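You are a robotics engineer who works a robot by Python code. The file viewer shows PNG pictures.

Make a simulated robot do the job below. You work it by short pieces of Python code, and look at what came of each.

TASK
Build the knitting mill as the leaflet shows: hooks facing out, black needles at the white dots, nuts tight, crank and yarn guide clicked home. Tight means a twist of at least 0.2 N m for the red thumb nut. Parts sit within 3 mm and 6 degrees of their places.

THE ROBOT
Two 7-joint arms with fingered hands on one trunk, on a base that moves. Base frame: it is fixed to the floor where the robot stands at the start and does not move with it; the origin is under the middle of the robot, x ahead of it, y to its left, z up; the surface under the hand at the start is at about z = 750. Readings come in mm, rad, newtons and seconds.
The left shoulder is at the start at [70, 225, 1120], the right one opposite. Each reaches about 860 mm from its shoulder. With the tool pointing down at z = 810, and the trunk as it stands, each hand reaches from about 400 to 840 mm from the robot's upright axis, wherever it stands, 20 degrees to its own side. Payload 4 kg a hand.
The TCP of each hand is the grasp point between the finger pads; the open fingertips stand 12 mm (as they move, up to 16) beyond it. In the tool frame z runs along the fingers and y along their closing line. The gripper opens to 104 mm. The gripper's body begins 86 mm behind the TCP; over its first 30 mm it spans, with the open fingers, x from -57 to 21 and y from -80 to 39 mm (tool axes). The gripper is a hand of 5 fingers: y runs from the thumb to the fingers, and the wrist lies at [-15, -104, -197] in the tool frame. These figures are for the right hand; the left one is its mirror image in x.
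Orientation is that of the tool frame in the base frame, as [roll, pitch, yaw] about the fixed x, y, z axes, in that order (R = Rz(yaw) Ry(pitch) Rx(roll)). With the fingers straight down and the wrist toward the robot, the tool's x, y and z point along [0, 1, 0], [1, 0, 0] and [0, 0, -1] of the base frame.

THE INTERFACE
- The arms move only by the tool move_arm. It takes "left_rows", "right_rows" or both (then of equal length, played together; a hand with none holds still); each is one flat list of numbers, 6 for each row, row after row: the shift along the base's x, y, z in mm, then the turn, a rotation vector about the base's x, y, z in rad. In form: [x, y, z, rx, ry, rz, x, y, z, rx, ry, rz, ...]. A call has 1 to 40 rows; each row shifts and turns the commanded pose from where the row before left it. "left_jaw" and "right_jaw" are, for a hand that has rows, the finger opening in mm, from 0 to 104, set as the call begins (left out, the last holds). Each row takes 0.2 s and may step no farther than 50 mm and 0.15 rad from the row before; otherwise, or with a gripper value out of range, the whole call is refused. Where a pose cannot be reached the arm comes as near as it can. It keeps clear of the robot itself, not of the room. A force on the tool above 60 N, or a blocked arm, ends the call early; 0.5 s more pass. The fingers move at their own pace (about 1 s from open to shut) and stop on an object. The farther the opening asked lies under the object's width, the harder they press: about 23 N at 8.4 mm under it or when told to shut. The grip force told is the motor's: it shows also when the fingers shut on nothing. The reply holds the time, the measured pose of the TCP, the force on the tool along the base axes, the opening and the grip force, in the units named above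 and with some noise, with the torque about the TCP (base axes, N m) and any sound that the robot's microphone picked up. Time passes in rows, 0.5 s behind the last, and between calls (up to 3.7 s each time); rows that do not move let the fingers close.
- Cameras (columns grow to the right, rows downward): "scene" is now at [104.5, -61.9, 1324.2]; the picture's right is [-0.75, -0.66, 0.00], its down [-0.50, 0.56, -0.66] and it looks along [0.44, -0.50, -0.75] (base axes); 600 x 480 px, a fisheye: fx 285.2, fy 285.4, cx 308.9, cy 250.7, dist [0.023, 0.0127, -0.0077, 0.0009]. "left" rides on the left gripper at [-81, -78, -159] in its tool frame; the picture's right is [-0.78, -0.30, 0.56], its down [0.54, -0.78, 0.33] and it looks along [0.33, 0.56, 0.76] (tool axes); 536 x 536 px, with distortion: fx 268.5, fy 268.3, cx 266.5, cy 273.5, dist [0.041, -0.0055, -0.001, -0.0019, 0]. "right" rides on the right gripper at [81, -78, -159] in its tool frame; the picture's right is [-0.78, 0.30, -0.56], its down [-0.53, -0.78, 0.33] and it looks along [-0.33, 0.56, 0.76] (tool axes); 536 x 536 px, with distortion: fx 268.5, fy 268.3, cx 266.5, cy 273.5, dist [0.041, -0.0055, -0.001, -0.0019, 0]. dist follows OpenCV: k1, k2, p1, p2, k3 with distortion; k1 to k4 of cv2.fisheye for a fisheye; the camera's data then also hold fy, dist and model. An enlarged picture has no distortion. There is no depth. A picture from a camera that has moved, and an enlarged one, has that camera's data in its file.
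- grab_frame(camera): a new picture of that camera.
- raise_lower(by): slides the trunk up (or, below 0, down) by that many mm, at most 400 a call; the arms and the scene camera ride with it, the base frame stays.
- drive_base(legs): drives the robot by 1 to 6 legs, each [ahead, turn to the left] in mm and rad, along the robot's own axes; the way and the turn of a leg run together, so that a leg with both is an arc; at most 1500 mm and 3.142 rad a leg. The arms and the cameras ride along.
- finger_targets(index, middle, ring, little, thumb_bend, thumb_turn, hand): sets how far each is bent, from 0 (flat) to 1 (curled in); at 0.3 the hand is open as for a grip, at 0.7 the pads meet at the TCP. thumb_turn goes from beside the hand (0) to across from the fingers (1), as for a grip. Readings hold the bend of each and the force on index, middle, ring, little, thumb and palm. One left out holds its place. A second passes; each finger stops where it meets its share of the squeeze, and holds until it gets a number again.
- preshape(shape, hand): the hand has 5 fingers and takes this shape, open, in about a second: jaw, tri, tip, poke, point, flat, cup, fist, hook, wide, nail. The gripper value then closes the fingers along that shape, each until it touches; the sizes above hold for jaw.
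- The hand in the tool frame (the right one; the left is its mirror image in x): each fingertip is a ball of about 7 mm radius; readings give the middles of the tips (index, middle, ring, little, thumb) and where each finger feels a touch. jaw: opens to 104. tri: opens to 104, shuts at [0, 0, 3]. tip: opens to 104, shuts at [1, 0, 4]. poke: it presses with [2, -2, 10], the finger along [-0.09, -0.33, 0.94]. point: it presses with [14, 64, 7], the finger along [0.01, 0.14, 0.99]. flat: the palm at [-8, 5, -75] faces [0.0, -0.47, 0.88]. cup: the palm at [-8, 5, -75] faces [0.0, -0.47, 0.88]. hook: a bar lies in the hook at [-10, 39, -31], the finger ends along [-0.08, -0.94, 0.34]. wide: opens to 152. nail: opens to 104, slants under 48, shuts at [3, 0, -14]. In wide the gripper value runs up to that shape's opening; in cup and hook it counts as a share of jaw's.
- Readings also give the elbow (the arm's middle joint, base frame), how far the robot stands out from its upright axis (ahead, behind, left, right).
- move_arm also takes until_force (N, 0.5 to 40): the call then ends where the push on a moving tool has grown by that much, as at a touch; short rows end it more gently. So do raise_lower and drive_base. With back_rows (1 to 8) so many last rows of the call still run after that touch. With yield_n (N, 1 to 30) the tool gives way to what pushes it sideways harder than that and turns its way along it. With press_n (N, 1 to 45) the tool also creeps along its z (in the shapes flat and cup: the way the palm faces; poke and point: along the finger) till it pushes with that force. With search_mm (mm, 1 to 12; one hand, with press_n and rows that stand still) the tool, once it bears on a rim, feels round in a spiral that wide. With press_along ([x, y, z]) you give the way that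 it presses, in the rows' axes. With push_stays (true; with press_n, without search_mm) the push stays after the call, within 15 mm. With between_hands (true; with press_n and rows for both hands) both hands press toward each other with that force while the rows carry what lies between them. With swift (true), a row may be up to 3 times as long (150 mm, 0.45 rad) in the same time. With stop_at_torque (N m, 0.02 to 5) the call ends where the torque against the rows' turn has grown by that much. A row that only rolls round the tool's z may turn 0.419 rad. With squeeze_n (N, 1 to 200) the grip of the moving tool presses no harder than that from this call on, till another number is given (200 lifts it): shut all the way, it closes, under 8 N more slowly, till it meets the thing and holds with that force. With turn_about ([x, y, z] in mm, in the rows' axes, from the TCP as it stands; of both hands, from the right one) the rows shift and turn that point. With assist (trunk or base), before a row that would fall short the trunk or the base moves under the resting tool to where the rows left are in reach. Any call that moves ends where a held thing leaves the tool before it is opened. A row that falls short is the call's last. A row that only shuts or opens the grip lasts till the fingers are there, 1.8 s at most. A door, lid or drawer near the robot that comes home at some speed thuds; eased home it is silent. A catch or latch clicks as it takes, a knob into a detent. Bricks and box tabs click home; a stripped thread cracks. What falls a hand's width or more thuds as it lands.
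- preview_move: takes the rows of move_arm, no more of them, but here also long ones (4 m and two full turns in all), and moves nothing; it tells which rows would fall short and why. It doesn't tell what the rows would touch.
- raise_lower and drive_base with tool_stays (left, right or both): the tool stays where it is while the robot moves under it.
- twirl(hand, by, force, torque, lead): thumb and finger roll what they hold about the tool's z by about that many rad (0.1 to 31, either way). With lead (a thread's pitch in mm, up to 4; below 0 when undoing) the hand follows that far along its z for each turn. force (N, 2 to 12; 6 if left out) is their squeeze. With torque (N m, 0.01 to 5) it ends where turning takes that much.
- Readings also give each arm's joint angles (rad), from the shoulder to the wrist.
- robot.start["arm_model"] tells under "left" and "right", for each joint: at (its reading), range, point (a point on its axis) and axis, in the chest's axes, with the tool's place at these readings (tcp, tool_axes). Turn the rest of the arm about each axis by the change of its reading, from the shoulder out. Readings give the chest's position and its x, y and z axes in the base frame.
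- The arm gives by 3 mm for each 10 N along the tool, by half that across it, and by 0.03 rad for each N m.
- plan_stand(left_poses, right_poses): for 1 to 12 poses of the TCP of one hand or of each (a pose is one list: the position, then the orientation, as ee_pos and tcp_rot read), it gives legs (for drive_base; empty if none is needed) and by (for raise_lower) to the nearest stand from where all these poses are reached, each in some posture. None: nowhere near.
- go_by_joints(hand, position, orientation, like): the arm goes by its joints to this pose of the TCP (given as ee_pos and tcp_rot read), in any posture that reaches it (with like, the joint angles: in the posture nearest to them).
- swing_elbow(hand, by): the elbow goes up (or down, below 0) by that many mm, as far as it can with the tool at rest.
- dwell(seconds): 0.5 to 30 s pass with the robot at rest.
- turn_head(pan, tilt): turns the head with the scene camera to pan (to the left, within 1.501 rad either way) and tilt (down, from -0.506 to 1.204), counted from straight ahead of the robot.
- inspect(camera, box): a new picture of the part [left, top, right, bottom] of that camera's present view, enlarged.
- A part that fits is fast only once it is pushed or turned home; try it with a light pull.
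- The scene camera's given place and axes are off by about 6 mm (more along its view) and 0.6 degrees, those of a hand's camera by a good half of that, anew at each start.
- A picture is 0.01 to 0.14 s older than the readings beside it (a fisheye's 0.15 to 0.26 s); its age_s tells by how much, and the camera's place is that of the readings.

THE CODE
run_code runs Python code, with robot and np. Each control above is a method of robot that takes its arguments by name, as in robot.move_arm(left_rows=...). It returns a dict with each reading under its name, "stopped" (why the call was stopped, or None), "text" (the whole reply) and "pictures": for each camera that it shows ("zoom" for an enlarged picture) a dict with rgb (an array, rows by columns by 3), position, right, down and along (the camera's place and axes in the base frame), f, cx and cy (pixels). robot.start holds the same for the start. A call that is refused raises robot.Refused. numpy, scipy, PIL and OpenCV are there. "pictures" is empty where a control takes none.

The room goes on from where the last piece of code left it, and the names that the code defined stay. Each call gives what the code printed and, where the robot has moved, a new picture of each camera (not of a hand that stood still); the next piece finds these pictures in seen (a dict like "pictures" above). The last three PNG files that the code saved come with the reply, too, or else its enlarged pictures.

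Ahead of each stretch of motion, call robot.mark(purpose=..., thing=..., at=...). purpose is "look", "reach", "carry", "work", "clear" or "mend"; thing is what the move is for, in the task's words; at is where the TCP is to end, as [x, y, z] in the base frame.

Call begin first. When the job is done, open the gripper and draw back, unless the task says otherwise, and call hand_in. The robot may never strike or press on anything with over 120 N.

Request:
begin()

```text
The code runs in /workdir/runs/start0.
time_s: 0.0
left_ee_pos: [498.9, -101.6, 1040.5]
left_tcp_rot: [-3.141, -0.001, 1.573]
left_ft_force: [0.0, 0.0, 0.0]
left_wrist_torque: [0.02, 0.02, -0.01]
left_finger_gap: 103.5
left_grip_force: 0.0
left_shape: jaw
left_bend: [0.3, 0.3, 0.3, 0.3, 0.3, 0.97]
left_finger forces: [0.0, 0.0, 0.0, 0.0, 0.1, 0.0]
left_fingertips: [[-6.6, 58.5, 3.2], [11.4, 59.0, 4.3], [27.5, 60.3, -0.1], [42.8, 56.5, -18.7], [-0.1, -58.6, 2.5]]
left_joint angles: [1.883, 0.058, -1.531, 1.646, -1.901, 1.614, -1.566]
left_elbow: [383.6, 222.8, 1222.2]
right_ee_pos: [379.6, -440.7, 945.2]
right_tcp_rot: [-3.14, -0.001, 1.572]
right_ft_force: [0.7, 0.3, 1.0]
right_wrist_torque: [0.02, 0.01, -0.03]
right_finger_gap: 103.6
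right_grip_force: 0.1
right_shape: jaw
right_bend: [0.3, 0.3, 0.3, 0.3, 0.3, 0.97]
right_finger forces: [0.0, 0.0, 0.1, 0.1, 0.0, 0.1]
right_fingertips: [[5.7, 58.6, 3.0], [-10.6, 59.6, 3.8], [-28.6, 59.5, -0.3], [-43.3, 57.1, -18.9], [0.7, -58.6, 1.5]]
right_joint angles: [-0.007, 2.557, -0.717, 2.26, 1.075, 0.079, 1.178]
right_elbow: [84.6, -417.8, 1386.8]
trunk travel left (down, up): [-615.0, 325.0]
robot x, y, heading: [1.3, 1.3, -0.005]
stands out: [575.0, 270.0, 308.0, 505.0]
chest position: [-0.1, -0.7, 1118.9]
chest axes: [[1.0, 0.0, -0.0002], [0.0, 1.0, 0.0002], [0.0002, -0.0002, 1.0]]
head pan, tilt: [-0.848, 0.848]
at 0 s; pictures: scene, right, left
```

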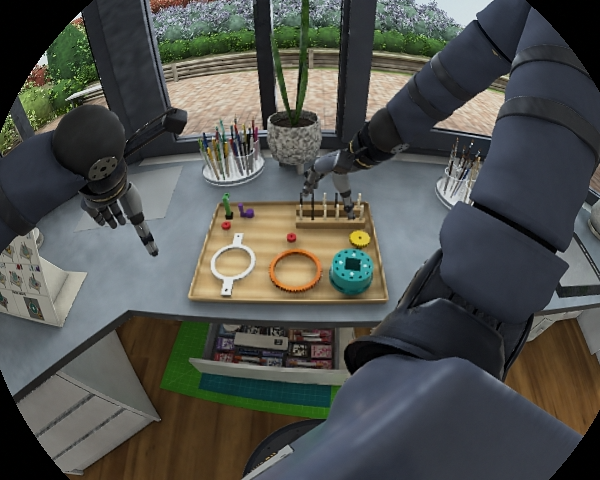

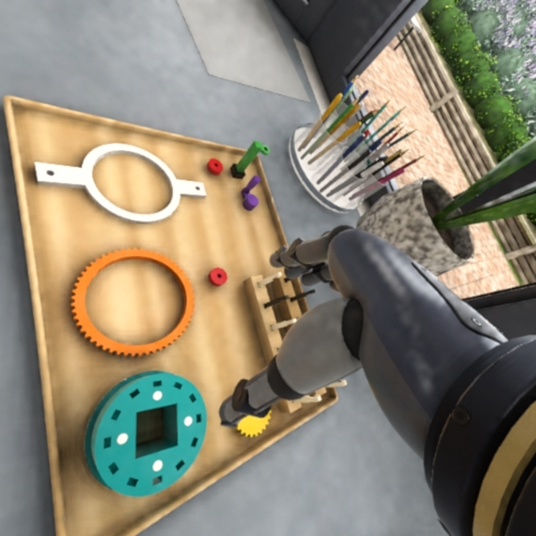

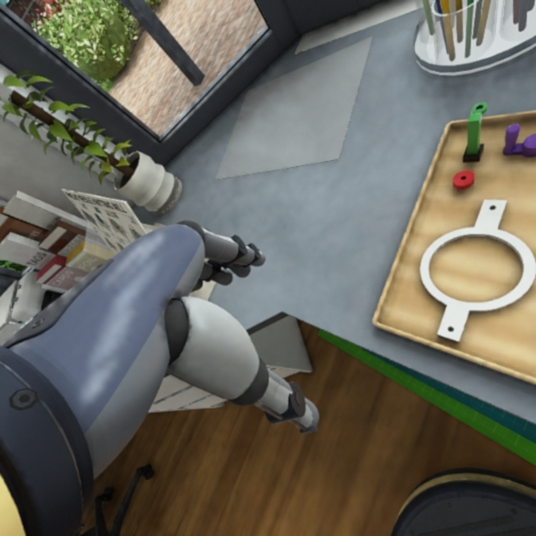

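```python
import numpy as np, cv2
from PIL import Image
print(robot.start.keys())
for k,v in robot.start['pictures'].items():
    print(k,{a:b for a,b in v.items() if a!='rgb'})
print(robot.start['arm_model'])
r=robot.inspect(camera='scene',box=[180,180,400,320]); print(r['text'])
print({a:b for a,b in r['pictures']['zoom'].items() if a!='rgb'}, r['pictures']['zoom']['rgb'].shape)
r=robot.inspect(camera='scene',box=[0,215,110,335])
r=robot.inspect(camera='left',box=[40,170,220,320])
```

```text
dict_keys(['stopped', 'text', 'time_s', 'left_ee_pos', 'left_tcp_rot', 'left_ft_force', 'left_wrist_torque', 'left_finger_gap', 'left_grip_force', 'left_shape', 'left_bend', 'left_finger forces', 'left_fingertips', 'left_joint angles', 'left_elbow', 'right_ee_pos', 'right_tcp_rot', 'right_ft_force', 'right_wrist_torque', 'right_finger_gap', 'right_grip_force', 'right_shape', 'right_bend', 'right_finger forces', 'right_fingertips', 'right_joint angles', 'right_elbow', 'trunk travel left (down, up)', 'robot x, y, heading', 'stands out', 'chest position', 'chest axes', 'head pan, tilt', 'pictures', 'arm_model'])
scene {'position': array([ 104.5,  -61.9, 1324.2]), 'right': array([-0.7499, -0.6615,  0.    ]), 'down': array([-0.4964,  0.5628, -0.6609]), 'along': array([ 0.4372, -0.4956, -0.7505]), 'f': 285.2, 'cx': 308.9, 'cy': 250.7, 'fy': 285.4, 'dist': array([ 0.023 ,  0.0127, -0.0077,  0.0009]), 'model': 'fisheye', 'age_s': 0.152}
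right {'position': array([ 303. , -359.5, 1106. ]), 'right': array([ 0.297 , -0.7766,  0.5555]), 'down': array([-0.7773, -0.5345, -0.3317]), 'along': array([ 0.5546, -0.3333, -0.7625]), 'f': 268.5, 'cx': 266.5, 'cy': 273.5, 'fy': 268.3, 'dist': array([ 0.041 , -0.0055, -0.001 , -0.0019,  0.    ]), 'model': 'radial', 'age_s': 0.045}
left {'position': array([ 420.5, -180.6, 1198.8]), 'right': array([-0.2961, -0.7748, -0.5585]), 'down': array([-0.7769,  0.5355, -0.331 ]), 'along': array([ 0.5555,  0.3359, -0.7606]), 'f': 268.5, 'cx': 266.5, 'cy': 273.5, 'fy': 268.3, 'dist': array([ 0.041 , -0.0055, -0.001 , -0.0019,  0.    ]), 'model': 'radial', 'age_s': 0.022}
{'left': {'at': [1.88356, 0.05829, -1.53135, 1.64654, -1.90101, 1.61478, -1.56626], 'range': [[-1.15192, 2.96706], [-0.40143, 2.56563], [-2.56563, 2.56563], [0.03491, 2.51327], [-2.86234, 2.86234], [-2.00713, 2.00713], [-3.00197, 3.00197]], 'point': [[69.8, 155.2, 0.0], [69.8, 225.2, 0.0], [163.9, 231.0, 30.5], [384.1, 224.5, 102.6], [400.3, 125.1, 112.0], [394.3, -85.5, 118.8], [427.4, -85.5, 74.8]], 'axis': [[0.0, -1.0, 0.0002], [-0.3079, 0.0002, 0.9514], [-0.9498, -0.0584, -0.3073], [0.3098, -0.0395, -0.95], [0.0287, 0.9991, -0.0322], [0.7986, -0.0035, 0.6019], [-0.6019, -0.0009, 0.7986]], 'slides': [False, False, False, False, False, False, False], 'tcp': [498.7, -100.4, -78.5], 'tool_axes': [[-0.0014, 1.0, 0.0002], [1.0, 0.0014, 0.0001], [0.0001, 0.0002, -1.0]]}, 'right': {'at': [-0.0075, 2.55743, -0.71663, 2.25985, 1.076, 0.07837, 1.17827], 'range': [[-1.15192, 2.96706], [-0.40143, 2.56563], [-2.56563, 2.56563], [0.03491, 2.51327], [-2.86234, 2.86234], [-2.00713, 2.00713], [-3.00197, 3.00197]], 'point': [[69.8, -154.8, 0.1], [69.8, -224.8, 0.1], [70.4, -279.4, 82.7], [86.9, -417.7, 268.1], [153.7, -440.3, 195.5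], [275.1, -455.6, 23.9], [308.2, -455.6, -20.0]], 'axis': [[0.0, -1.0, 0.0002], [-1.0, 0.0, 0.0073], [0.0061, -0.5513, 0.8343], [0.6598, 0.6291, 0.4109], [0.5761, -0.0724, -0.8142], [0.738, -0.3823, 0.5561], [0.6018, -0.0001, -0.7986]], 'slides': [False, False, False, False, False, False, False], 'tcp': [379.5, -440.6, -173.4], 'tool_axes': [[-0.0001, 1.0, -0.0002], [1.0, 0.0001, 0.0], [0.0, -0.0002, -1.0]]}}
2.54 times; it has an f, cx and cy of its own
{'position': array([ 104.5,  -61.9, 1324.2]), 'right': array([-0.7499, -0.6615,  0.    ]), 'down': array([-0.4964,  0.5628, -0.6609]), 'along': array([ 0.4372, -0.4956, -0.7505]), 'f': 723.6, 'cx': 356.4, 'cy': 301.8, 'age_s': 0.152} (600, 600, 3)
at 0 s; pictures: 002_zoom.png, 003_zoom.png, 004_zoom.png
```

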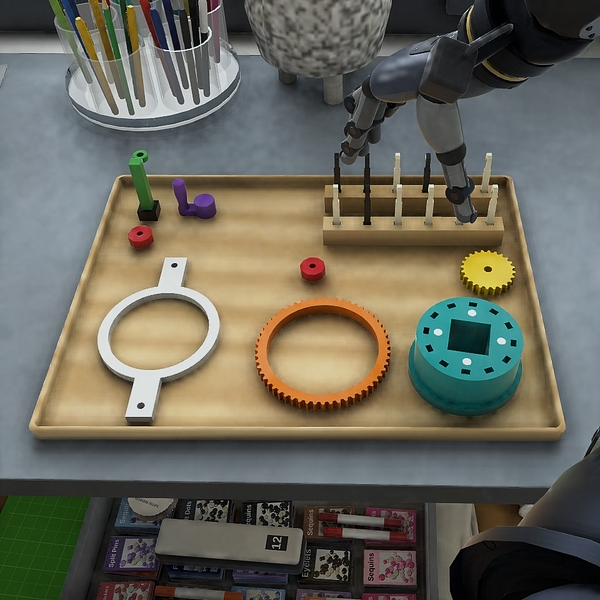

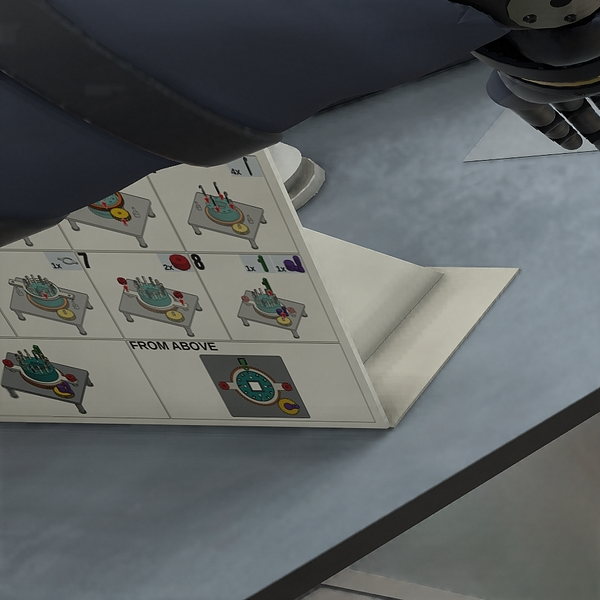

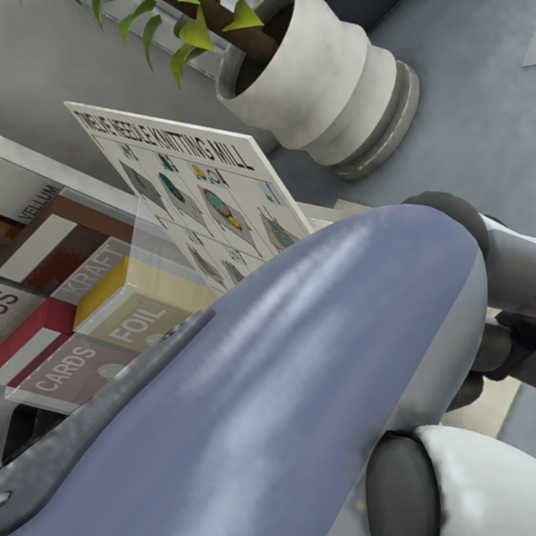

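```python
S={}
def zoom(cam,box,name=None):
    r=robot.inspect(camera=cam,box=[int(b) for b in box]); p=r['pictures']['zoom']
    if name: S[name]=p
    return p
S['s0']=robot.start['pictures']['scene'];S['r0']=robot.start['pictures']['right'];S['l0']=robot.start['pictures']['left']
zoom('scene',[285,170,385,270],'s0a');zoom('scene',[200,185,300,285],'s0b');zoom('scene',[440,160,600,320],'s0c')
```

```text
at 0 s; pictures: 005_zoom.png, 006_zoom.png, 007_zoom.png
```

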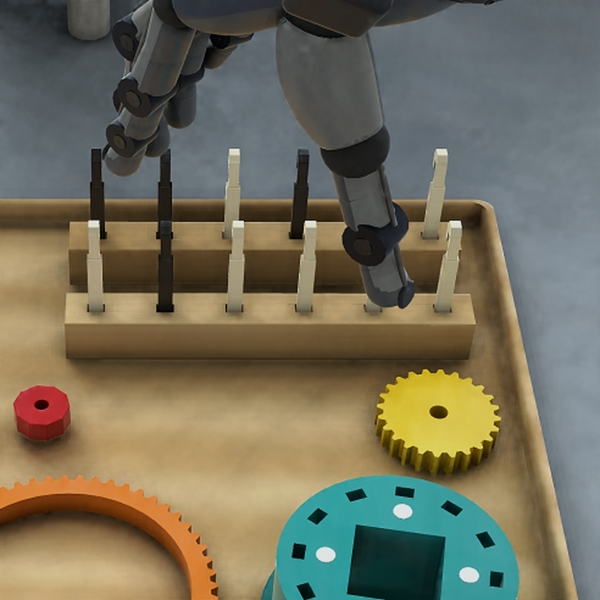

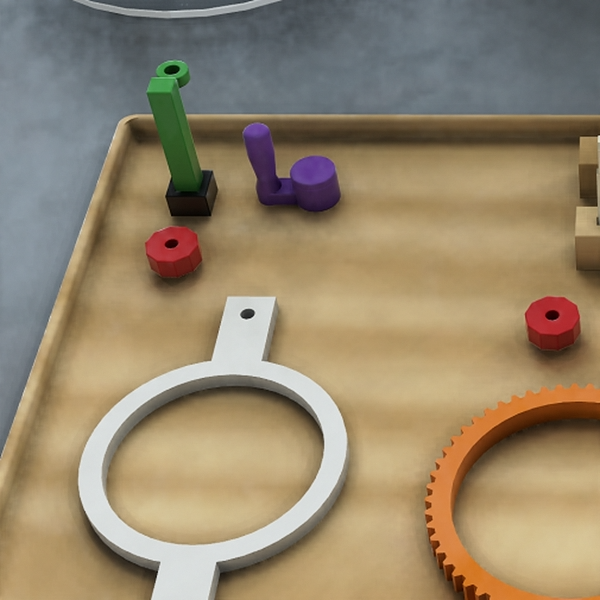

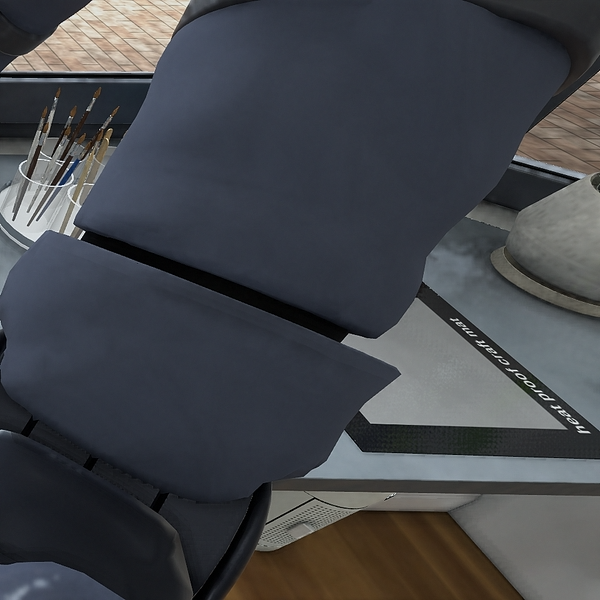

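```python
robot.mark(purpose='look',thing='leaflet and mill stand',at=[498.9,-101.6,1040.5])
r=robot.turn_head(pan=0.3,tilt=0.75)
print(r['text'])
```

```text
time_s: 1.8
left_ee_pos: [498.9, -101.6, 1040.5]
left_tcp_rot: [-3.141, -0.001, 1.573]
left_ft_force: [0.2, 0.6, -0.1]
left_wrist_torque: [0.01, 0.02, 0.0]
left_finger_gap: 103.5
left_grip_force: 0.0
left_shape: jaw
left_bend: [0.3, 0.3, 0.3, 0.3, 0.3, 0.97]
left_finger forces: [0.0, 0.0, 0.0, 0.0, 0.0, 0.0]
left_fingertips: [[-6.6, 58.5, 3.2], [11.4, 59.0, 4.3], [27.5, 60.3, -0.1], [42.8, 56.5, -18.7], [-0.1, -58.6, 2.5]]
left_joint angles: [1.883, 0.058, -1.531, 1.646, -1.901, 1.614, -1.566]
left_elbow: [383.6, 222.8, 1222.2]
right_ee_pos: [379.6, -440.7, 945.2]
right_tcp_rot: [-3.14, -0.001, 1.572]
right_ft_force: [0.5, -0.2, 0.2]
right_wrist_torque: [-0.01, -0.03, 0.0]
right_finger_gap: 103.6
right_grip_force: 0.0
right_shape: jaw
right_bend: [0.3, 0.3, 0.3, 0.3, 0.3, 0.97]
right_finger forces: [0.0, 0.0, 0.1, 0.0, 0.0, 0.0]
right_fingertips: [[5.7, 58.6, 3.0], [-10.6, 59.6, 3.8], [-28.6, 59.5, -0.3], [-43.3, 57.1, -18.9], [0.7, -58.6, 1.5]]
right_joint angles: [-0.007, 2.557, -0.717, 2.26, 1.075, 0.079, 1.178]
right_elbow: [84.6, -417.8, 1386.8]
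trunk travel left (down, up): [-615.0, 325.0]
robot x, y, heading: [1.3, 1.3, -0.005]
stands out: [575.0, 270.0, 308.0, 505.0]
chest position: [-0.1, -0.7, 1118.9]
chest axes: [[1.0, 0.0, -0.0001], [0.0, 1.0, 0.0002], [0.0001, -0.0002, 1.0]]
head pan, tilt: [0.302, 0.75]
at 2 s; pictures: scene
```

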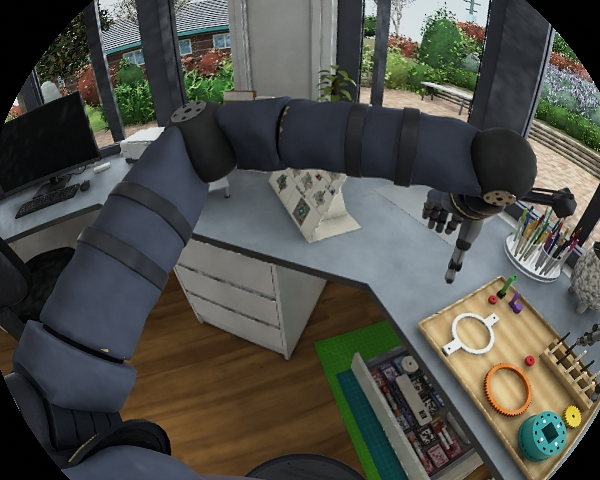

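```python
from scipy.spatial.transform import Rotation as Rot
np.set_printoptions(precision=1,suppress=True,linewidth=150)
def ray(p,u,v):
    fx=p['f'];fy=p.get('fy',fx)
    K=np.array([[fx,0,p['cx']],[0,fy,p['cy']],[0,0,1.]])
    pt=np.array([[[u,v]]],float)
    m=p.get('model')
    if m=='fisheye': x,y=cv2.fisheye.undistortPoints(pt,K,np.array(p['dist'],float))[0,0]
    elif m=='radial': x,y=cv2.undistortPoints(pt,K,np.array(p['dist'],float))[0,0]
    else: x,y=(u-p['cx'])/fx,(v-p['cy'])/fy
    d=x*np.array(p['right'])+y*np.array(p['down'])+np.array(p['along'])
    return np.array(p['position'],float),d/np.linalg.norm(d)
def onz(p,u,v,z):
    o,d=ray(p,u,v); return o+d*(z-o[2])/d[2]
def proj(p,X):
    X=np.atleast_2d(np.array(X,float))-np.array(p['position'])
    c=np.stack([X@np.array(p['right']),X@np.array(p['down']),X@np.array(p['along'])],1)
    fx=p['f'];fy=p.get('fy',fx)
    K=np.array([[fx,0,p['cx']],[0,fy,p['cy']],[0,0,1.]])
    m=p.get('model')
    if m=='fisheye': uv=cv2.fisheye.projectPoints(c[None],np.zeros(3),np.zeros(3),K,np.array(p['dist'],float))[0].reshape(-1,2)
    elif m=='radial': uv=cv2.projectPoints(c,np.zeros(3),np.zeros(3),K,np.array(p['dist'],float))[0].reshape(-1,2)
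    else: uv=np.stack([c[:,0]/c[:,2]*fx+p['cx'],c[:,1]/c[:,2]*fy+p['cy']],1)
    return uv if len(uv)>1 else uv[0]
def tri(obs):
    A=np.zeros((3,3));b=np.zeros(3);rs=[]
    for p,u,v in obs:
        o,d=ray(p,u,v);M=np.eye(3)-np.outer(d,d);A+=M;b+=M@o;rs.append((o,M))
    X=np.linalg.solve(A,b)
    return X,np.array([np.linalg.norm(M@(X-o)) for o,M in rs])
S['s1']=seen['scene']
s0,s1=S['s0'],S['s1']
for n,uv in dict(corner=(128,311),edgeR=(360,322),edgeL=(20,385),trayFL=(189,299),trayFR=(388,301),trayBL=(216,203),trayBR=(370,203),leafR=(58,326),pot=(293,160),brush=(234,172),brush2=(460,195)).items(): print(n,onz(s0,*uv,750))
for n,uv in dict(corner=(367,284),edgeL=(192,233),leafR=(309,242),leg=(228,197),trayFL=(419,325),edgeFar=(10,240)).items(): print(n,onz(s1,*uv,750))
print('drawer',tri([(s0,190,361),(s1,353,356)]))
print('leaf top', onz(s1,270,178,750))
zoom('scene',[170,130,370,260],'s1a')
zoom('scene',[260,160,350,250],'s1b')
```

```text
corner [650.7  20.2 750. ]
edgeR [ 211.2 -356.8  750. ]
edgeL [700.1 422.4 750. ]
trayFL [ 556.1 -125.8  750. ]
trayFR [ 191.2 -446.1  750. ]
trayBL [ 808.3 -395.4  750. ]
trayBR [ 426.7 -725.7  750. ]
leafR [777.8 229.6 750. ]
pot [ 797.1 -753.3  750. ]
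brush [ 911.7 -550.5  750. ]
brush2 [  202.5 -1013.8   750. ]
corner [650.6  22.  750. ]
edgeL [696.3 617.4 750. ]
leafR [767.8 222.6 750. ]
leg [931.  606.6 750. ]
trayFL [ 553.7 -128.6  750. ]
edgeFar [ 366.  1644.5  750. ]
drawer (array([744.2,   1.5, 152.4]), array([7.6, 7.6]))
leaf top [1115.5  505.   750. ]
at 2 s; pictures: 010_zoom.png, 011_zoom.png
```

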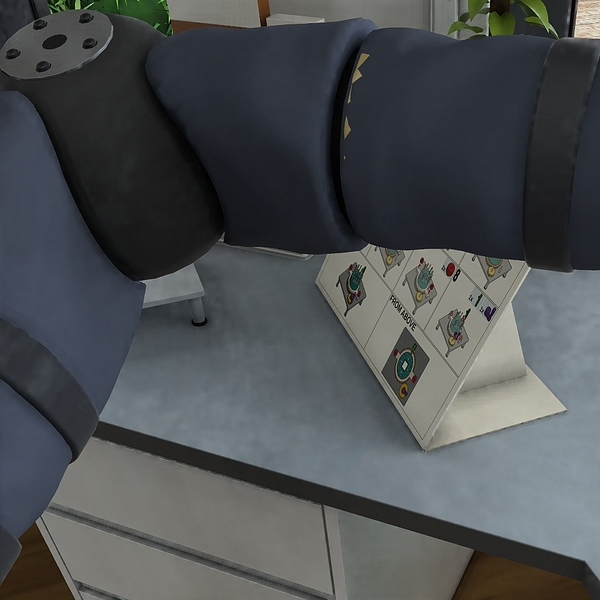

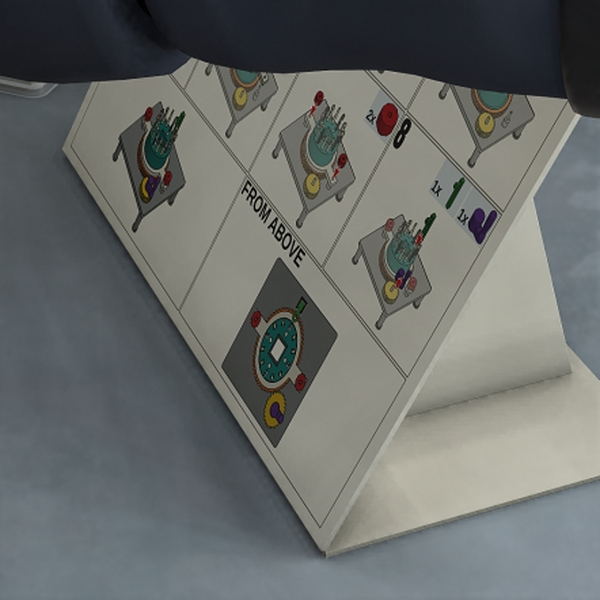

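```python
AM=robot.start['arm_model']
from scipy.optimize import least_squares
def fk(hand,q,full=False):
    m=AM[hand];R=np.eye(3);t=np.zeros(3);pts=[]
    for i in range(7):
        a=np.array(m['axis'][i]);a=a/np.linalg.norm(a);p=np.array(m['point'][i])
        pts.append(R@p+t)
        Ri=Rot.from_rotvec(a*(q[i]-m['at'][i])).as_matrix()
        t=t+R@(p-Ri@p);R=R@Ri
    P=R@np.array(m['tcp'])+t;T=R@np.array(m['tool_axes']).T
    return (P,T,np.array(pts)) if full else (P,T)
def Rz(a): return Rot.from_rotvec([0,0,a]).as_matrix()
R0=np.array([[0,1,0],[1,0,0],[0,0,-1.]]).T
def Rdown(psi): return Rz(psi)@R0     # psi: heading of tool y
def rpy(R): return Rot.from_matrix(R).as_euler('xyz')
def Rm(e): return Rot.from_euler('xyz',e).as_matrix()
def ik(hand,P,T,q0,w=0.02,qref=None):
    rg=np.array(AM[hand]['range']);lo,hi=rg[:,0]+0.03,rg[:,1]-0.03
    if qref is None:qref=q0
    def f(q):
        p,t=fk(hand,q)
        return np.r_[(p-P)/100,Rot.from_matrix(t@T.T).as_rotvec()*2,w*(q-qref)]
    s=least_squares(f,np.clip(q0,lo+1e-3,hi-1e-3),bounds=(lo,hi),max_nfev=60)
    e=f(s.x);return s.x,np.linalg.norm(e[:3])*100,np.linalg.norm(e[3:6])/2
for h in ('left','right'):
    P,T,pts=fk(h,np.array(AM[h]['at']),True);print(pts)
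for h in ('left','right'):
    P,T,pts=fk(h,np.zeros(7),True);print(P,T,pts,sep='\n')
print(onz(S['s1b'],63,148,750),onz(S['s1b'],322,553,750))
print(onz(S['s1a'],199,324,750))
a=zoom('scene',[330,330,490,480],'s1c')
```

```text
[[ 69.8 155.2   0. ]
 [ 69.8 225.2   0. ]
 [163.9 231.   30.5]
 [384.1 224.5 102.6]
 [400.3 125.1 112. ]
 [394.3 -85.5 118.8]
 [427.4 -85.5  74.8]]
[[  69.8 -154.8    0.1]
 [  69.8 -224.8    0.1]
 [  70.4 -279.4   82.7]
 [  86.9 -417.7  268.1]
 [ 153.7 -440.3  195.5]
 [ 275.1 -455.6   23.9]
 [ 308.2 -455.6  -20. ]]
[  34.6  210.1 -860.4]
[[ 0.   0.8 -0.6]
 [ 1.  -0.   0. ]
 [-0.  -0.6 -0.8]]
[[  69.8  155.2    0. ]
 [  69.8  225.2   -0. ]
 [  69.9  225.2  -99.1]
 [  90.   225.2 -330. ]
 [  69.9  225.2 -429.2]
 [  70.   225.1 -640. ]
 [  70.   225.1 -695. ]]
[  34.7 -210.1 -860.3]
[[ 0.   0.8 -0.6]
 [ 1.  -0.  -0. ]
 [-0.  -0.6 -0.8]]
[[  69.8 -154.8    0.1]
 [  69.8 -224.8    0.1]
 [  69.8 -224.8  -98.9]
 [  89.9 -224.9 -329.9]
 [  70.  -225.  -429.2]
 [  70.  -225.  -639.9]
 [  70.  -225.1 -694.9]]
[1088.4  498.9  750. ] [763.8 223.8 750. ]
[927.  608.1 750. ]
at 2 s; pictures: 012_zoom.png
```

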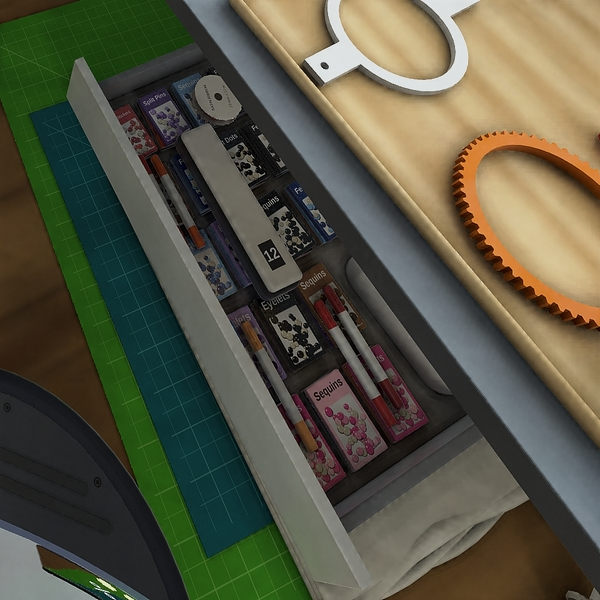

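```python
zoom('right',[235,255,325,345],'r0a');zoom('right',[75,360,225,510],'r0b');zoom('right',[190,130,280,220],'r0c')
```

```text
at 2 s; pictures: 013_zoom.png, 014_zoom.png, 015_zoom.png
```

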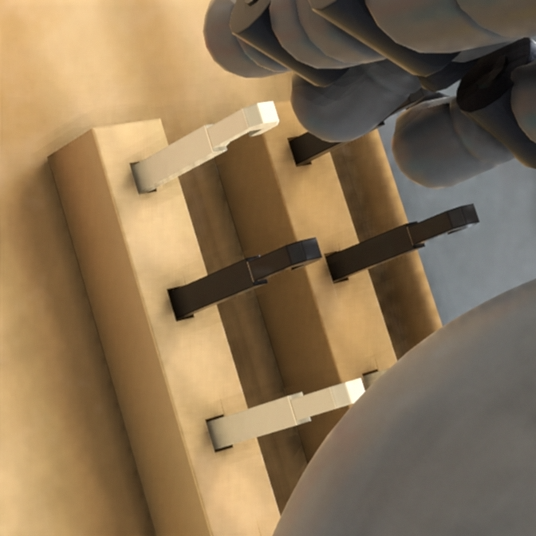

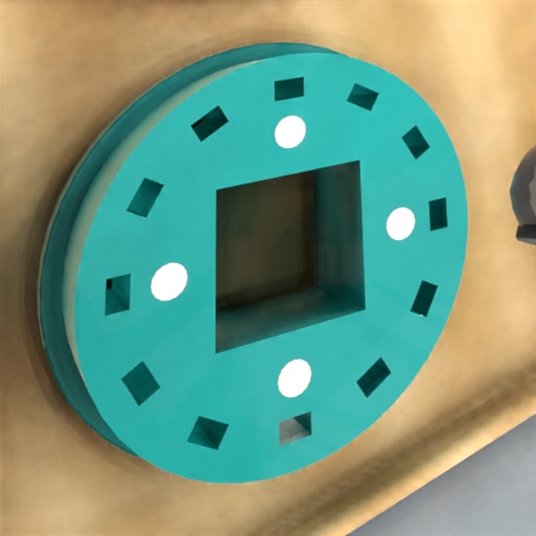

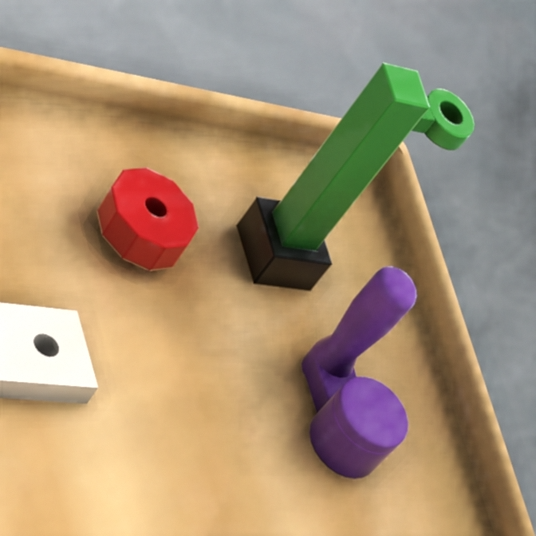

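```python
nA=np.array([0.651,-0.759,0]);tA=np.array([0.759,0.651,0])
def nt(P): return np.array([P@nA,P@tA,P[2]])
print('mat',[nt(onz(s1,*uv,0)) for uv in [(315,343),(388,321),(345,420),(362,455)]])
print('mat s0',[nt(onz(s0,*uv,0)) for uv in [(159,387),(250,410),(327,419),(180,322)]])
print('base rim',[onz(s1,*uv,250) for uv in [(246,476),(300,456),(350,467)]])
print('cab',[onz(s1,*uv,0) for uv in [(287,360),(198,320)]])
r0=S['r0'];l0=S['l0']
def T(n,obs):
    X,e=tri(obs);print(n,X,nt(X),e);return X
T('nut1',[(S['s0b'],171,244),(S['r0c'],156,206),(l0,464,178)])
T('nut2',[(S['s0b'],552,315),(r0,218.5,276.5),(s1,530.5,359)])
T('ear far',[(S['s0b'],247,314),(S['r0c'],46,344),(l0,493,207.5)])
T('ear near',[(r0,49,173),(l0,451.5,328),(s0,227,288.7)])
T('guide eye',[(S['s0b'],172,70),(S['r0c'],451,112),(l0,479,107)])
T('crank knob',[(S['s0b'],257,128),(S['r0c'],396,281)])
T('dot far',[(S['s0a'],402,511),(S['r0b'],400,224)])
T('dot L',[(S['s0a'],325,555),(S['r0b'],290,132)])
T('dot R',[(S['s0a'],469,575),(S['r0b'],294,378)])
T('needle1 top',[(S['s0a'],95,224),(S['r0a'],267,112)])
T('needle2 top',[(S['s0a'],166,224),(S['r0a'],309,250)])
T('needle1 slot',[(S['s0a'],96,308),(S['r0a'],143,177)])
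T('needle2 slot',[(S['s0a'],165,308),(S['r0a'],180,302)])
T('needle3 slot',[(S['s0a'],235,308),(S['r0a'],218,432)])
T('needle8 top',[(S['s0a'],165,152),(S['r0a'],471,213)])
```

```text
mat [array([383.4, 770.1,   0. ]), array([811.9, 723.6,   0. ]), array([340.1, 339.9,   0. ]), array([333.5, 159.8,   0. ])]
mat s0 [array([381.5, 777.3,   0. ]), array([327.2, 305.9,   0. ]), array([298.6, -37.8,   0. ]), array([754.6, 749.4,   0. ])]
base rim [array([105.2, 241.3, 250. ]), array([239.1,  90.9, 250. ]), array([247.5, -86.1, 250. ])]
cab [array([696.8, 316.2,   0. ]), array([753.4, 884.4,   0. ])]
nut1 [ 672.8 -346.4  771. ] [700.9 285.2 771. ] [3.2 1.7 2.6]
nut2 [ 499.7 -438.6  764.6] [658.2  93.7 764.6] [0.8 1.9 1.2]
ear far [ 612.3 -343.9  763.7] [659.6 240.8 763.7] [3.1 1.8 2.5]
ear near [ 493.4 -210.2  767. ] [480.8 237.7 767. ] [1.5 1.7 2.6]
guide eye [ 721.1 -398.   825.3] [771.5 288.2 825.3] [2.6 0.8 1.9]
crank knob [ 684.  -413.1  797.2] [758.8 250.2 797.2] [0.4 0.4]
dot far [ 316.6 -468.9  802.6] [562.1 -65.  802.6] [0.9 0.9]
dot L [ 327.1 -429.7  801. ] [539.  -31.5 801. ] [0.9 0.9]
dot R [ 276.7 -459.   802.3] [528.5 -88.8 802.3] [0.7 0.7]
needle1 top [ 522.8 -503.4  822.1] [722.4  69.1 822.1] [0.3 0.3]
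needle2 top [ 497.1 -525.9  821.9] [722.8  34.9 821.9] [0.9 0.9]
needle1 slot [ 520.9 -500.7  771.2] [719.1  69.4 771.2] [0.6 0.6]
needle2 slot [ 494.3 -522.6  772.3] [718.5  35.  772.3] [0.6 0.6]
needle3 slot [ 467.  -543.8  774.5] [716.8   0.4 774.5] [0.5 0.5]
needle8 top [ 538.9 -573.   816.5] [785.8  36.  816.5] [0.5 0.5]
at 2 s; pictures: none, as the robot has not moved
```

```python
np.set_printoptions(precision=2,suppress=True,linewidth=150)
ST=dict(robot.start)
def chest(st=None):
    st=st or ST
    return np.array(st['chest position'],float),np.array(st['chest axes'],float).T
def tochest(P,T,c=None):
    c0,C=c or chest(); return C.T@(np.array(P)-c0),C.T@T
for P,psi in [((400,200,900),-0.4),((380,150,900),-0.5),((420,120,900),-0.5)]:
    p,t=tochest(P,Rdown(psi))
    for q2 in (0.3,0.7):
        q,e1,e2=ik('left',p,t,np.array([-0.2,q2,-0.3,1.7,-1.0,1.0,-1.0]))
        _,_,pts=fk('left',q,True);pts=pts+chest()[0]
        print(P,q,round(e1,1),round(e2,3),'elbow',pts[3],'wrist',pts[5],proj(s1,pts[[3,5]]).ravel())
```

```text
(400, 200, 900) [ 0.3   0.43 -0.05  2.48  0.7  -1.98  0.21] 1.4 0.006 elbow [178.45 362.49 838.8 ] wrist [ 312.39  255.02 1097.59] [145.36 390.69 177.12 257.77]
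(400, 200, 900) [-0.67  2.13  0.45  2.48  0.9  -0.71  1.28] 1.4 0.007 elbow [ 196.86  500.43 1249.28] wrist [ 312.36  255.24 1097.63] [-22.3  192.39 176.97 257.73]
(380, 150, 900) [ 0.4   0.44 -0.26  2.48  0.73 -1.98  0.32] 9.1 0.046 elbow [204.43 360.44 849.29] wrist [ 314.26  213.76 1100.05] [150.45 377.89 203.39 262.62]
(380, 150, 900) [ 0.45  0.58 -0.35  2.48  0.81 -1.87  0.44] 9.1 0.046 elbow [208.09 399.37 874.79] wrist [ 314.26  213.78 1100.06] [131.15 362.63 203.38 262.62]
(420, 120, 900) [ 0.44  0.3  -0.33  2.4   0.55 -1.98  0.25] 0.1 0.001 elbow [222.33 315.98 840.22] wrist [ 335.54  183.24 1097.18] [174.63 381.14 233.76 257.88]
(420, 120, 900) [ 0.44  0.3  -0.33  2.4   0.55 -1.98  0.25] 0.1 0.001 elbow [222.36 316.03 840.26] wrist [ 335.54  183.23 1097.19] [174.61 381.1  233.76 257.87]
at 2 s; pictures: none, as the robot has not moved
```

```python
def sweep(hand,P,zs,q0,psis):
    q=np.array(q0,float);out=[]
    for psi in psis:
        p=np.array(P,float)-[0,0,zs]
        qref=np.array([0.3,1.0,-0.3,1.6,0.8,-1.0,0.5])
        q,e1,e2=ik(hand,p,Rdown(np.radians(psi)),q,w=0.004,qref=0.5*q+0.5*qref)
        out.append((psi,q.copy(),e1,e2,fk(hand,q,True)[2][3]+[0,0,zs]))
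    return out
for zs in (1120,1250):
  for X in (520,):
    print('shoulder',zs,X)
    for o in sweep('right',(X,0,910),zs,[0.3,1.0,-0.3,1.6,0.8,-1.0,0.5],range(0,211,15)): print(o[0],o[1],round(o[2],1),round(o[3],3),o[4].round())
    for o in sweep('right',(X,0,910),zs,[0.3,1.0,-0.3,1.6,0.8,-1.0,0.5],range(0,-121,-30)): print(o[0],o[1],round(o[2],1),round(o[3],3),o[4].round())
```

```text
shoulder 1120 520
0 [ 1.06  0.25 -1.06  1.9   0.5  -1.87  1.16] 0.0 0.0 [ 358. -288.  971.]
15 [ 0.97  0.26 -0.93  1.93  0.53 -1.76  0.85] 0.0 0.0 [ 342. -295.  947.]
30 [ 0.93  0.3  -0.86  1.92  0.66 -1.65  0.57] 0.0 0.0 [ 335. -306.  940.]
45 [ 0.93  0.33 -0.82  1.87  0.83 -1.55  0.3 ] 0.0 0.0 [ 333. -317.  943.]
60 [ 0.95  0.34 -0.79  1.8   1.01 -1.5   0.01] 0.0 0.0 [ 335. -320.  947.]
75 [ 0.97  0.32 -0.76  1.69  1.18 -1.52 -0.3 ] 0.0 0.0 [ 340. -315.  951.]
90 [ 0.99  0.27 -0.74  1.57  1.31 -1.6  -0.59] 0.0 0.0 [ 347. -300.  956.]
105 [ 1.02  0.21 -0.72  1.44  1.39 -1.71 -0.86] 0.0 0.0 [ 356. -280.  963.]
120 [ 1.06  0.14 -0.7   1.3   1.43 -1.85 -1.12] 0.0 0.0 [ 365. -257.  974.]
135 [ 1.12  0.07 -0.72  1.15  1.45 -1.98 -1.37] 0.0 0.0 [ 373. -234.  989.]
150 [ 1.26  0.07 -0.96  1.02  1.65 -1.98 -1.62] 0.0 0.0 [ 388. -233. 1029.]
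165 [ 1.41  0.05 -1.25  0.9   1.86 -1.98 -1.91] 0.0 0.0 [ 397. -221. 1073.]
180 [ 1.55 -0.02 -1.57  0.81  2.06 -1.98 -2.22] 0.0 0.0 [ 399. -199. 1113.]
195 [ 1.66 -0.1  -1.85  0.77  2.2  -1.98 -2.52] 0.0 0.0 [ 396. -173. 1143.]
210 [ 1.72 -0.16 -2.01  0.78  2.23 -1.98 -2.78] 0.0 0.0 [ 390. -155. 1161.]
0 [ 1.06  0.25 -1.06  1.9   0.5  -1.87  1.16] 0.0 0.0 [ 358. -288.  971.]
-30 [ 1.4   0.19 -1.42  1.75  0.81 -1.98  1.89] 0.0 0.0 [ 393. -267. 1066.]
-60 [ 1.63  0.05 -1.69  1.51  1.24 -1.98  2.44] 0.0 0.0 [ 400. -221. 1139.]
-90 [ 1.73 -0.08 -1.84  1.23  1.62 -1.98  2.81] 0.0 0.0 [ 394. -180. 1167.]
-120 [ 1.96 -0.3  -2.42  0.96  2.41 -1.77  2.97] 0.0 0.0 [ 363. -113. 1224.]
shoulder 1250 520
0 [ 0.72  0.23 -1.04  1.8   0.18 -1.64  1.06] 0.0 0.0 [ 292. -284. 1013.]
15 [ 0.67  0.27 -0.95  1.83  0.27 -1.5   0.76] 0.0 0.0 [ 278. -296. 1004.]
30 [ 0.66  0.31 -0.9   1.82  0.44 -1.38  0.48] 0.0 0.0 [ 276. -311. 1006.]
45 [ 0.69  0.35 -0.89  1.77  0.66 -1.28  0.19] 0.0 0.0 [ 281. -323. 1015.]
60 [ 0.73  0.36 -0.87  1.7   0.88 -1.25 -0.13] 0.0 0.0 [ 288. -327. 1024.]
75 [ 0.76  0.34 -0.85  1.6   1.07 -1.29 -0.46] 0.0 0.0 [ 297. -320. 1030.]
90 [ 0.79  0.29 -0.81  1.47  1.21 -1.39 -0.78] 0.0 0.0 [ 308. -304. 1035.]
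105 [ 0.84  0.22 -0.79  1.33  1.29 -1.53 -1.07] 0.0 0.0 [ 321. -282. 1043.]
120 [ 0.89  0.14 -0.78  1.19  1.32 -1.67 -1.34] 0.0 0.0 [ 334. -258. 1054.]
135 [ 0.95  0.06 -0.78  1.03  1.31 -1.81 -1.6 ] 0.0 0.0 [ 346. -232. 1069.]
150 [ 1.01 -0.02 -0.8   0.88  1.27 -1.93 -1.86] 0.0 0.0 [ 356. -205. 1086.]
165 [ 1.1  -0.06 -0.96  0.74  1.34 -1.98 -2.11] 0.0 0.0 [ 368. -187. 1112.]
180 [ 1.21 -0.11 -1.24  0.63  1.5  -1.98 -2.37] 0.0 0.0 [ 377. -170. 1142.]
195 [ 1.29 -0.16 -1.49  0.58  1.63 -1.98 -2.62] 0.0 0.0 [ 380. -152. 1163.]
210 [ 1.34 -0.2  -1.66  0.6   1.66 -1.98 -2.83] 0.0 0.0 [ 381. -141. 1175.]
0 [ 0.72  0.23 -1.04  1.8   0.18 -1.64  1.06] 0.0 0.0 [ 292. -284. 1013.]
-30 [ 0.66  0.02 -0.96  1.66 -0.1  -1.93  1.35] 0.0 0.0 [ 282. -215.  997.]
-60 [ 0.47 -0.37 -0.56  1.43 -0.75 -1.98  1.38] 3.1 0.022 [223. -95. 987.]
-90 [ 0.48 -0.37 -0.5   1.34 -0.71 -1.98  1.83] 33.3 0.237 [226. -96. 989.]
-120 [ 1.67 -0.37 -2.54  0.8   2.33 -1.64  2.97] 0.7 0.006 [ 374.  -96. 1262.]
at 2 s; pictures: none, as the robot has not moved
```

```python
def jpath(hand,q0,q1,n=9):
    c0,C=chest()
    for s in np.linspace(0,1,n):
        q=np.array(q0)*(1-s)+np.array(q1)*s
        P,T,pts=fk(hand,q,True)
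        print(round(s,2),(C@P+c0).round(),'z-axis',(C@T)[:,2],'elbow',(C@pts[3]+c0).round(),'wrist',(C@pts[5]+c0).round())
p,t=tochest((450,130,900),Rdown(-0.5))
qL,e1,e2=ik('left',p,t,np.array([0.5,0.4,-0.5,2.3,0.55,-1.8,0.3]),w=0.004);print(qL,e1,e2)
jpath('left',ST['left_joint angles'],qL)
```

```text
[ 0.52  0.43 -0.38  2.3   0.66 -1.85  0.31] 0.00012284234683058895 8.230064700145185e-07
0.0 [ 499. -101. 1040.] z-axis [-0. -0. -1.] elbow [ 384.  224. 1221.] wrist [ 394.  -86. 1238.]
0.12 [ 385. -203. 1049.] z-axis [-0.49 -0.52 -0.69] elbow [ 396.  239. 1169.] wrist [ 391.  -66. 1226.]
0.25 [ 316. -242. 1161.] z-axis [-0.68 -0.73  0.06] elbow [ 399.  255. 1116.] wrist [ 392.  -39. 1215.]
0.38 [ 346. -207. 1287.] z-axis [-0.31 -0.59  0.74] elbow [ 392.  272. 1064.] wrist [ 395.   -6. 1202.]
0.5 [ 452. -125. 1337.] z-axis [ 0.37 -0.28  0.89] elbow [ 376.  288. 1013.] wrist [ 398.   31. 1186.]
0.62 [ 560.  -35. 1278.] z-axis [ 0.9  -0.03  0.44] elbow [352. 305. 967.] wrist [ 398.   72. 1166.]
0.75 [ 604.   35. 1145.] z-axis [ 0.96  0.06 -0.26] elbow [320. 322. 926.] wrist [ 394.  113. 1144.]
0.88 [ 560.   85. 1002.] z-axis [ 0.58  0.02 -0.81] elbow [281. 339. 892.] wrist [ 383.  155. 1120.]
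1.0 [450. 130. 900.] z-axis [ 0.  0. -1.] elbow [237. 355. 866.] wrist [ 366.  193. 1097.]
at 2 s; pictures: none, as the robot has not moved
```

```python
def upd(r,show=True):
    global ST
    for k,v in r.items():
        if k not in('pictures','text'): ST[k]=v
    if show: brief(r)
    return r
def brief(r,hands=('left','right')):
    s=f"t={r.get('time_s')} stopped={r.get('stopped')} base={r.get('robot x, y, heading')} chest={r.get('chest position')}"
    for h in hands:
        if h+'_ee_pos' in r:
            R=Rm(r[h+'_tcp_rot'])
            s+=f"\n {h}: {r[h+'_ee_pos']} yaw={np.degrees(np.arctan2(R[1,1],R[0,1])):.1f} tilt={np.degrees(np.arccos(-R[2,2])):.1f} F={r[h+'_ft_force']} T={r[h+'_wrist_torque']} gap={r[h+'_finger_gap']} grip={r[h+'_grip_force']} ff={r[h+'_finger forces']} q={np.round(r[h+'_joint angles'],2).tolist()}"
    known=('left_','right_','time_s','trunk travel','robot x','stands out','chest ','head pan')
    extra=[l for l in r['text'].split('\n') if not l.startswith(known)]
    if extra: s+='\n '+' | '.join(extra)
    print(s)
robot.mark(purpose='look',thing='leaflet and mill stand',at=[450,130,900])
try:
    r=upd(robot.go_by_joints(hand='left',position=[450,130,900],orientation=rpy(Rdown(-0.5)).tolist(),like=qL.tolist()))
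except robot.Refused as e: print('refused',e)
```

```text
t=6.5 stopped=None base=[1.3, 1.3, -0.005] chest=[0.2, -0.1, 1118.1]
 left: [449.1, 130.3, 900.7] yaw=-28.8 tilt=0.2 F=[-0.1, -0.5, -0.4] T=[0.01, 0.0, 0.02] gap=103.6 grip=0.1 ff=[0.0, 0.0, 0.0, 0.0, 0.0, 0.1] q=[0.66, 0.66, -0.59, 2.3, 0.81, -1.66, 0.52]
 right: [379.6, -440.8, 945.1] yaw=0.1 tilt=0.1 F=[-0.2, -0.2, 0.8] T=[-0.02, 0.02, 0.03] gap=103.6 grip=0.1 ff=[0.0, 0.0, 0.0, 0.0, 0.0, 0.0] q=[-0.01, 2.56, -0.72, 2.26, 1.08, 0.08, 1.18]
at 7 s; pictures: scene, left
```

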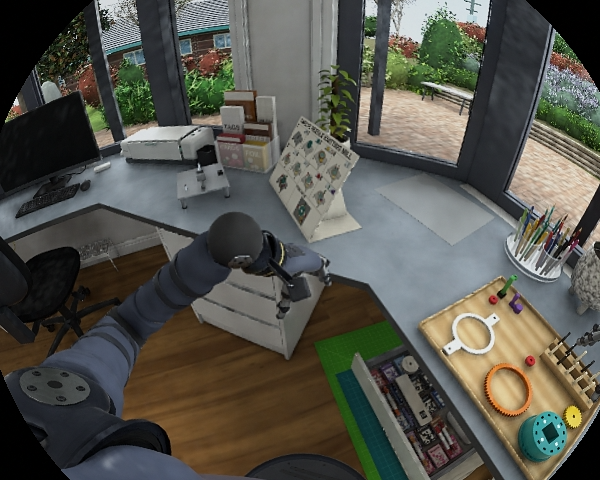

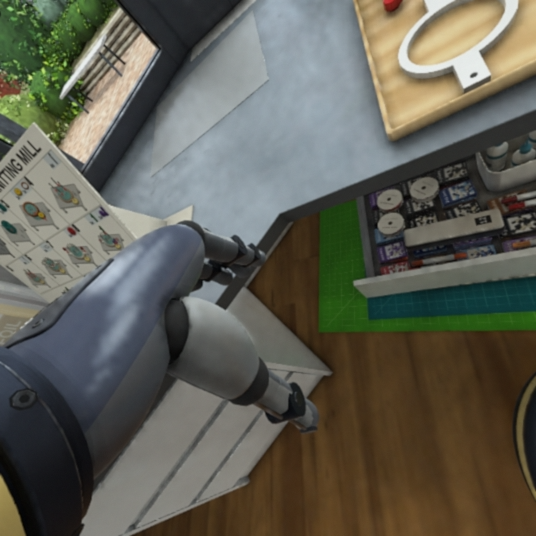

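```python
S['s2']=seen['scene'];S['l2']=seen['left'];s2=S['s2']
zoom('scene',[170,150,236,216],'s2a')
zoom('scene',[250,112,380,246],'s2b')
Image.fromarray(S['s2a']['rgb']).save('a.png');Image.fromarray(S['s2b']['rgb']).save('b.png')
```

```text
at 7 s; pictures: a.png, b.png
```

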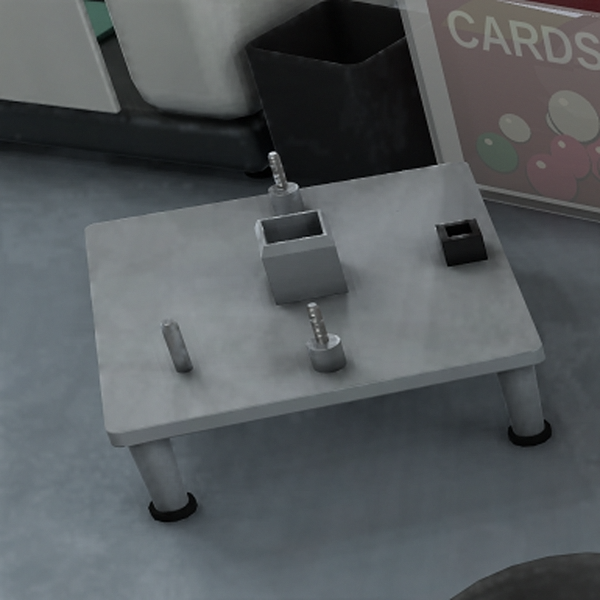

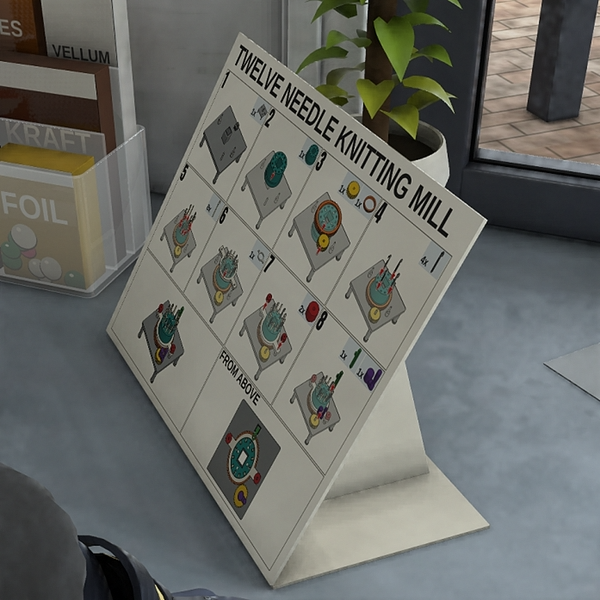

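```python
def sample(p,X):
    sh=X.shape[:-1];uv=proj(p,X.reshape(-1,3)).reshape(*sh,2).astype(np.float32)
    im=cv2.remap(np.ascontiguousarray(p['rgb']),uv[...,0],uv[...,1],cv2.INTER_CUBIC)
    H,W=p['rgb'].shape[:2]
    m=(uv[...,0]>1)&(uv[...,0]<W-2)&(uv[...,1]>1)&(uv[...,1]<H-2)
    return im,m
p=S['s2b']
BL=onz(p,107,330,752);BR=onz(p,271,588,752)
ex=(BR-BL)/np.linalg.norm(BR-BL)
def hit(p,uv,P0,n):
    o,d=ray(p,*uv);return o+d*((P0-o)@n)/(d@n)
TR=hit(p,(486,220),BR,ex);TL=hit(p,(240,32),BL,ex);print(BL,BR,TL,TR)
LEAF=(BL,BR,TL,TR)
tiles=[]
for b in [[280,112,340,172],[305,135,365,195],[262,150,322,210],[285,180,345,242]]:
    tiles.append(zoom('scene',b))
def leafimg(tiles,u0,u1,v0,v1,W,H):
    u,v=np.meshgrid(np.linspace(u0,u1,W),np.linspace(v0,v1,H));u=u[...,None];v=v[...,None]
    X=(TL*(1-u)+TR*u)*(1-v)+(BL*(1-u)+BR*u)*v
    out=np.zeros((H,W,3),np.uint8)
    for t in tiles:
        im,m=sample(t,X);out[m]=im[m]
    return out
im=leafimg([p]+tiles,0,1,0,1,1400,1050)
Image.fromarray(np.clip(im*1.5,0,255).astype(np.uint8)).save('a.png')
```

```text
[1084.74  495.12  752.  ] [759.75 221.2  752.  ] [1180.89  381.04 1013.31] [ 855.96  107.05 1014.59]
at 7 s; pictures: a.png
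```

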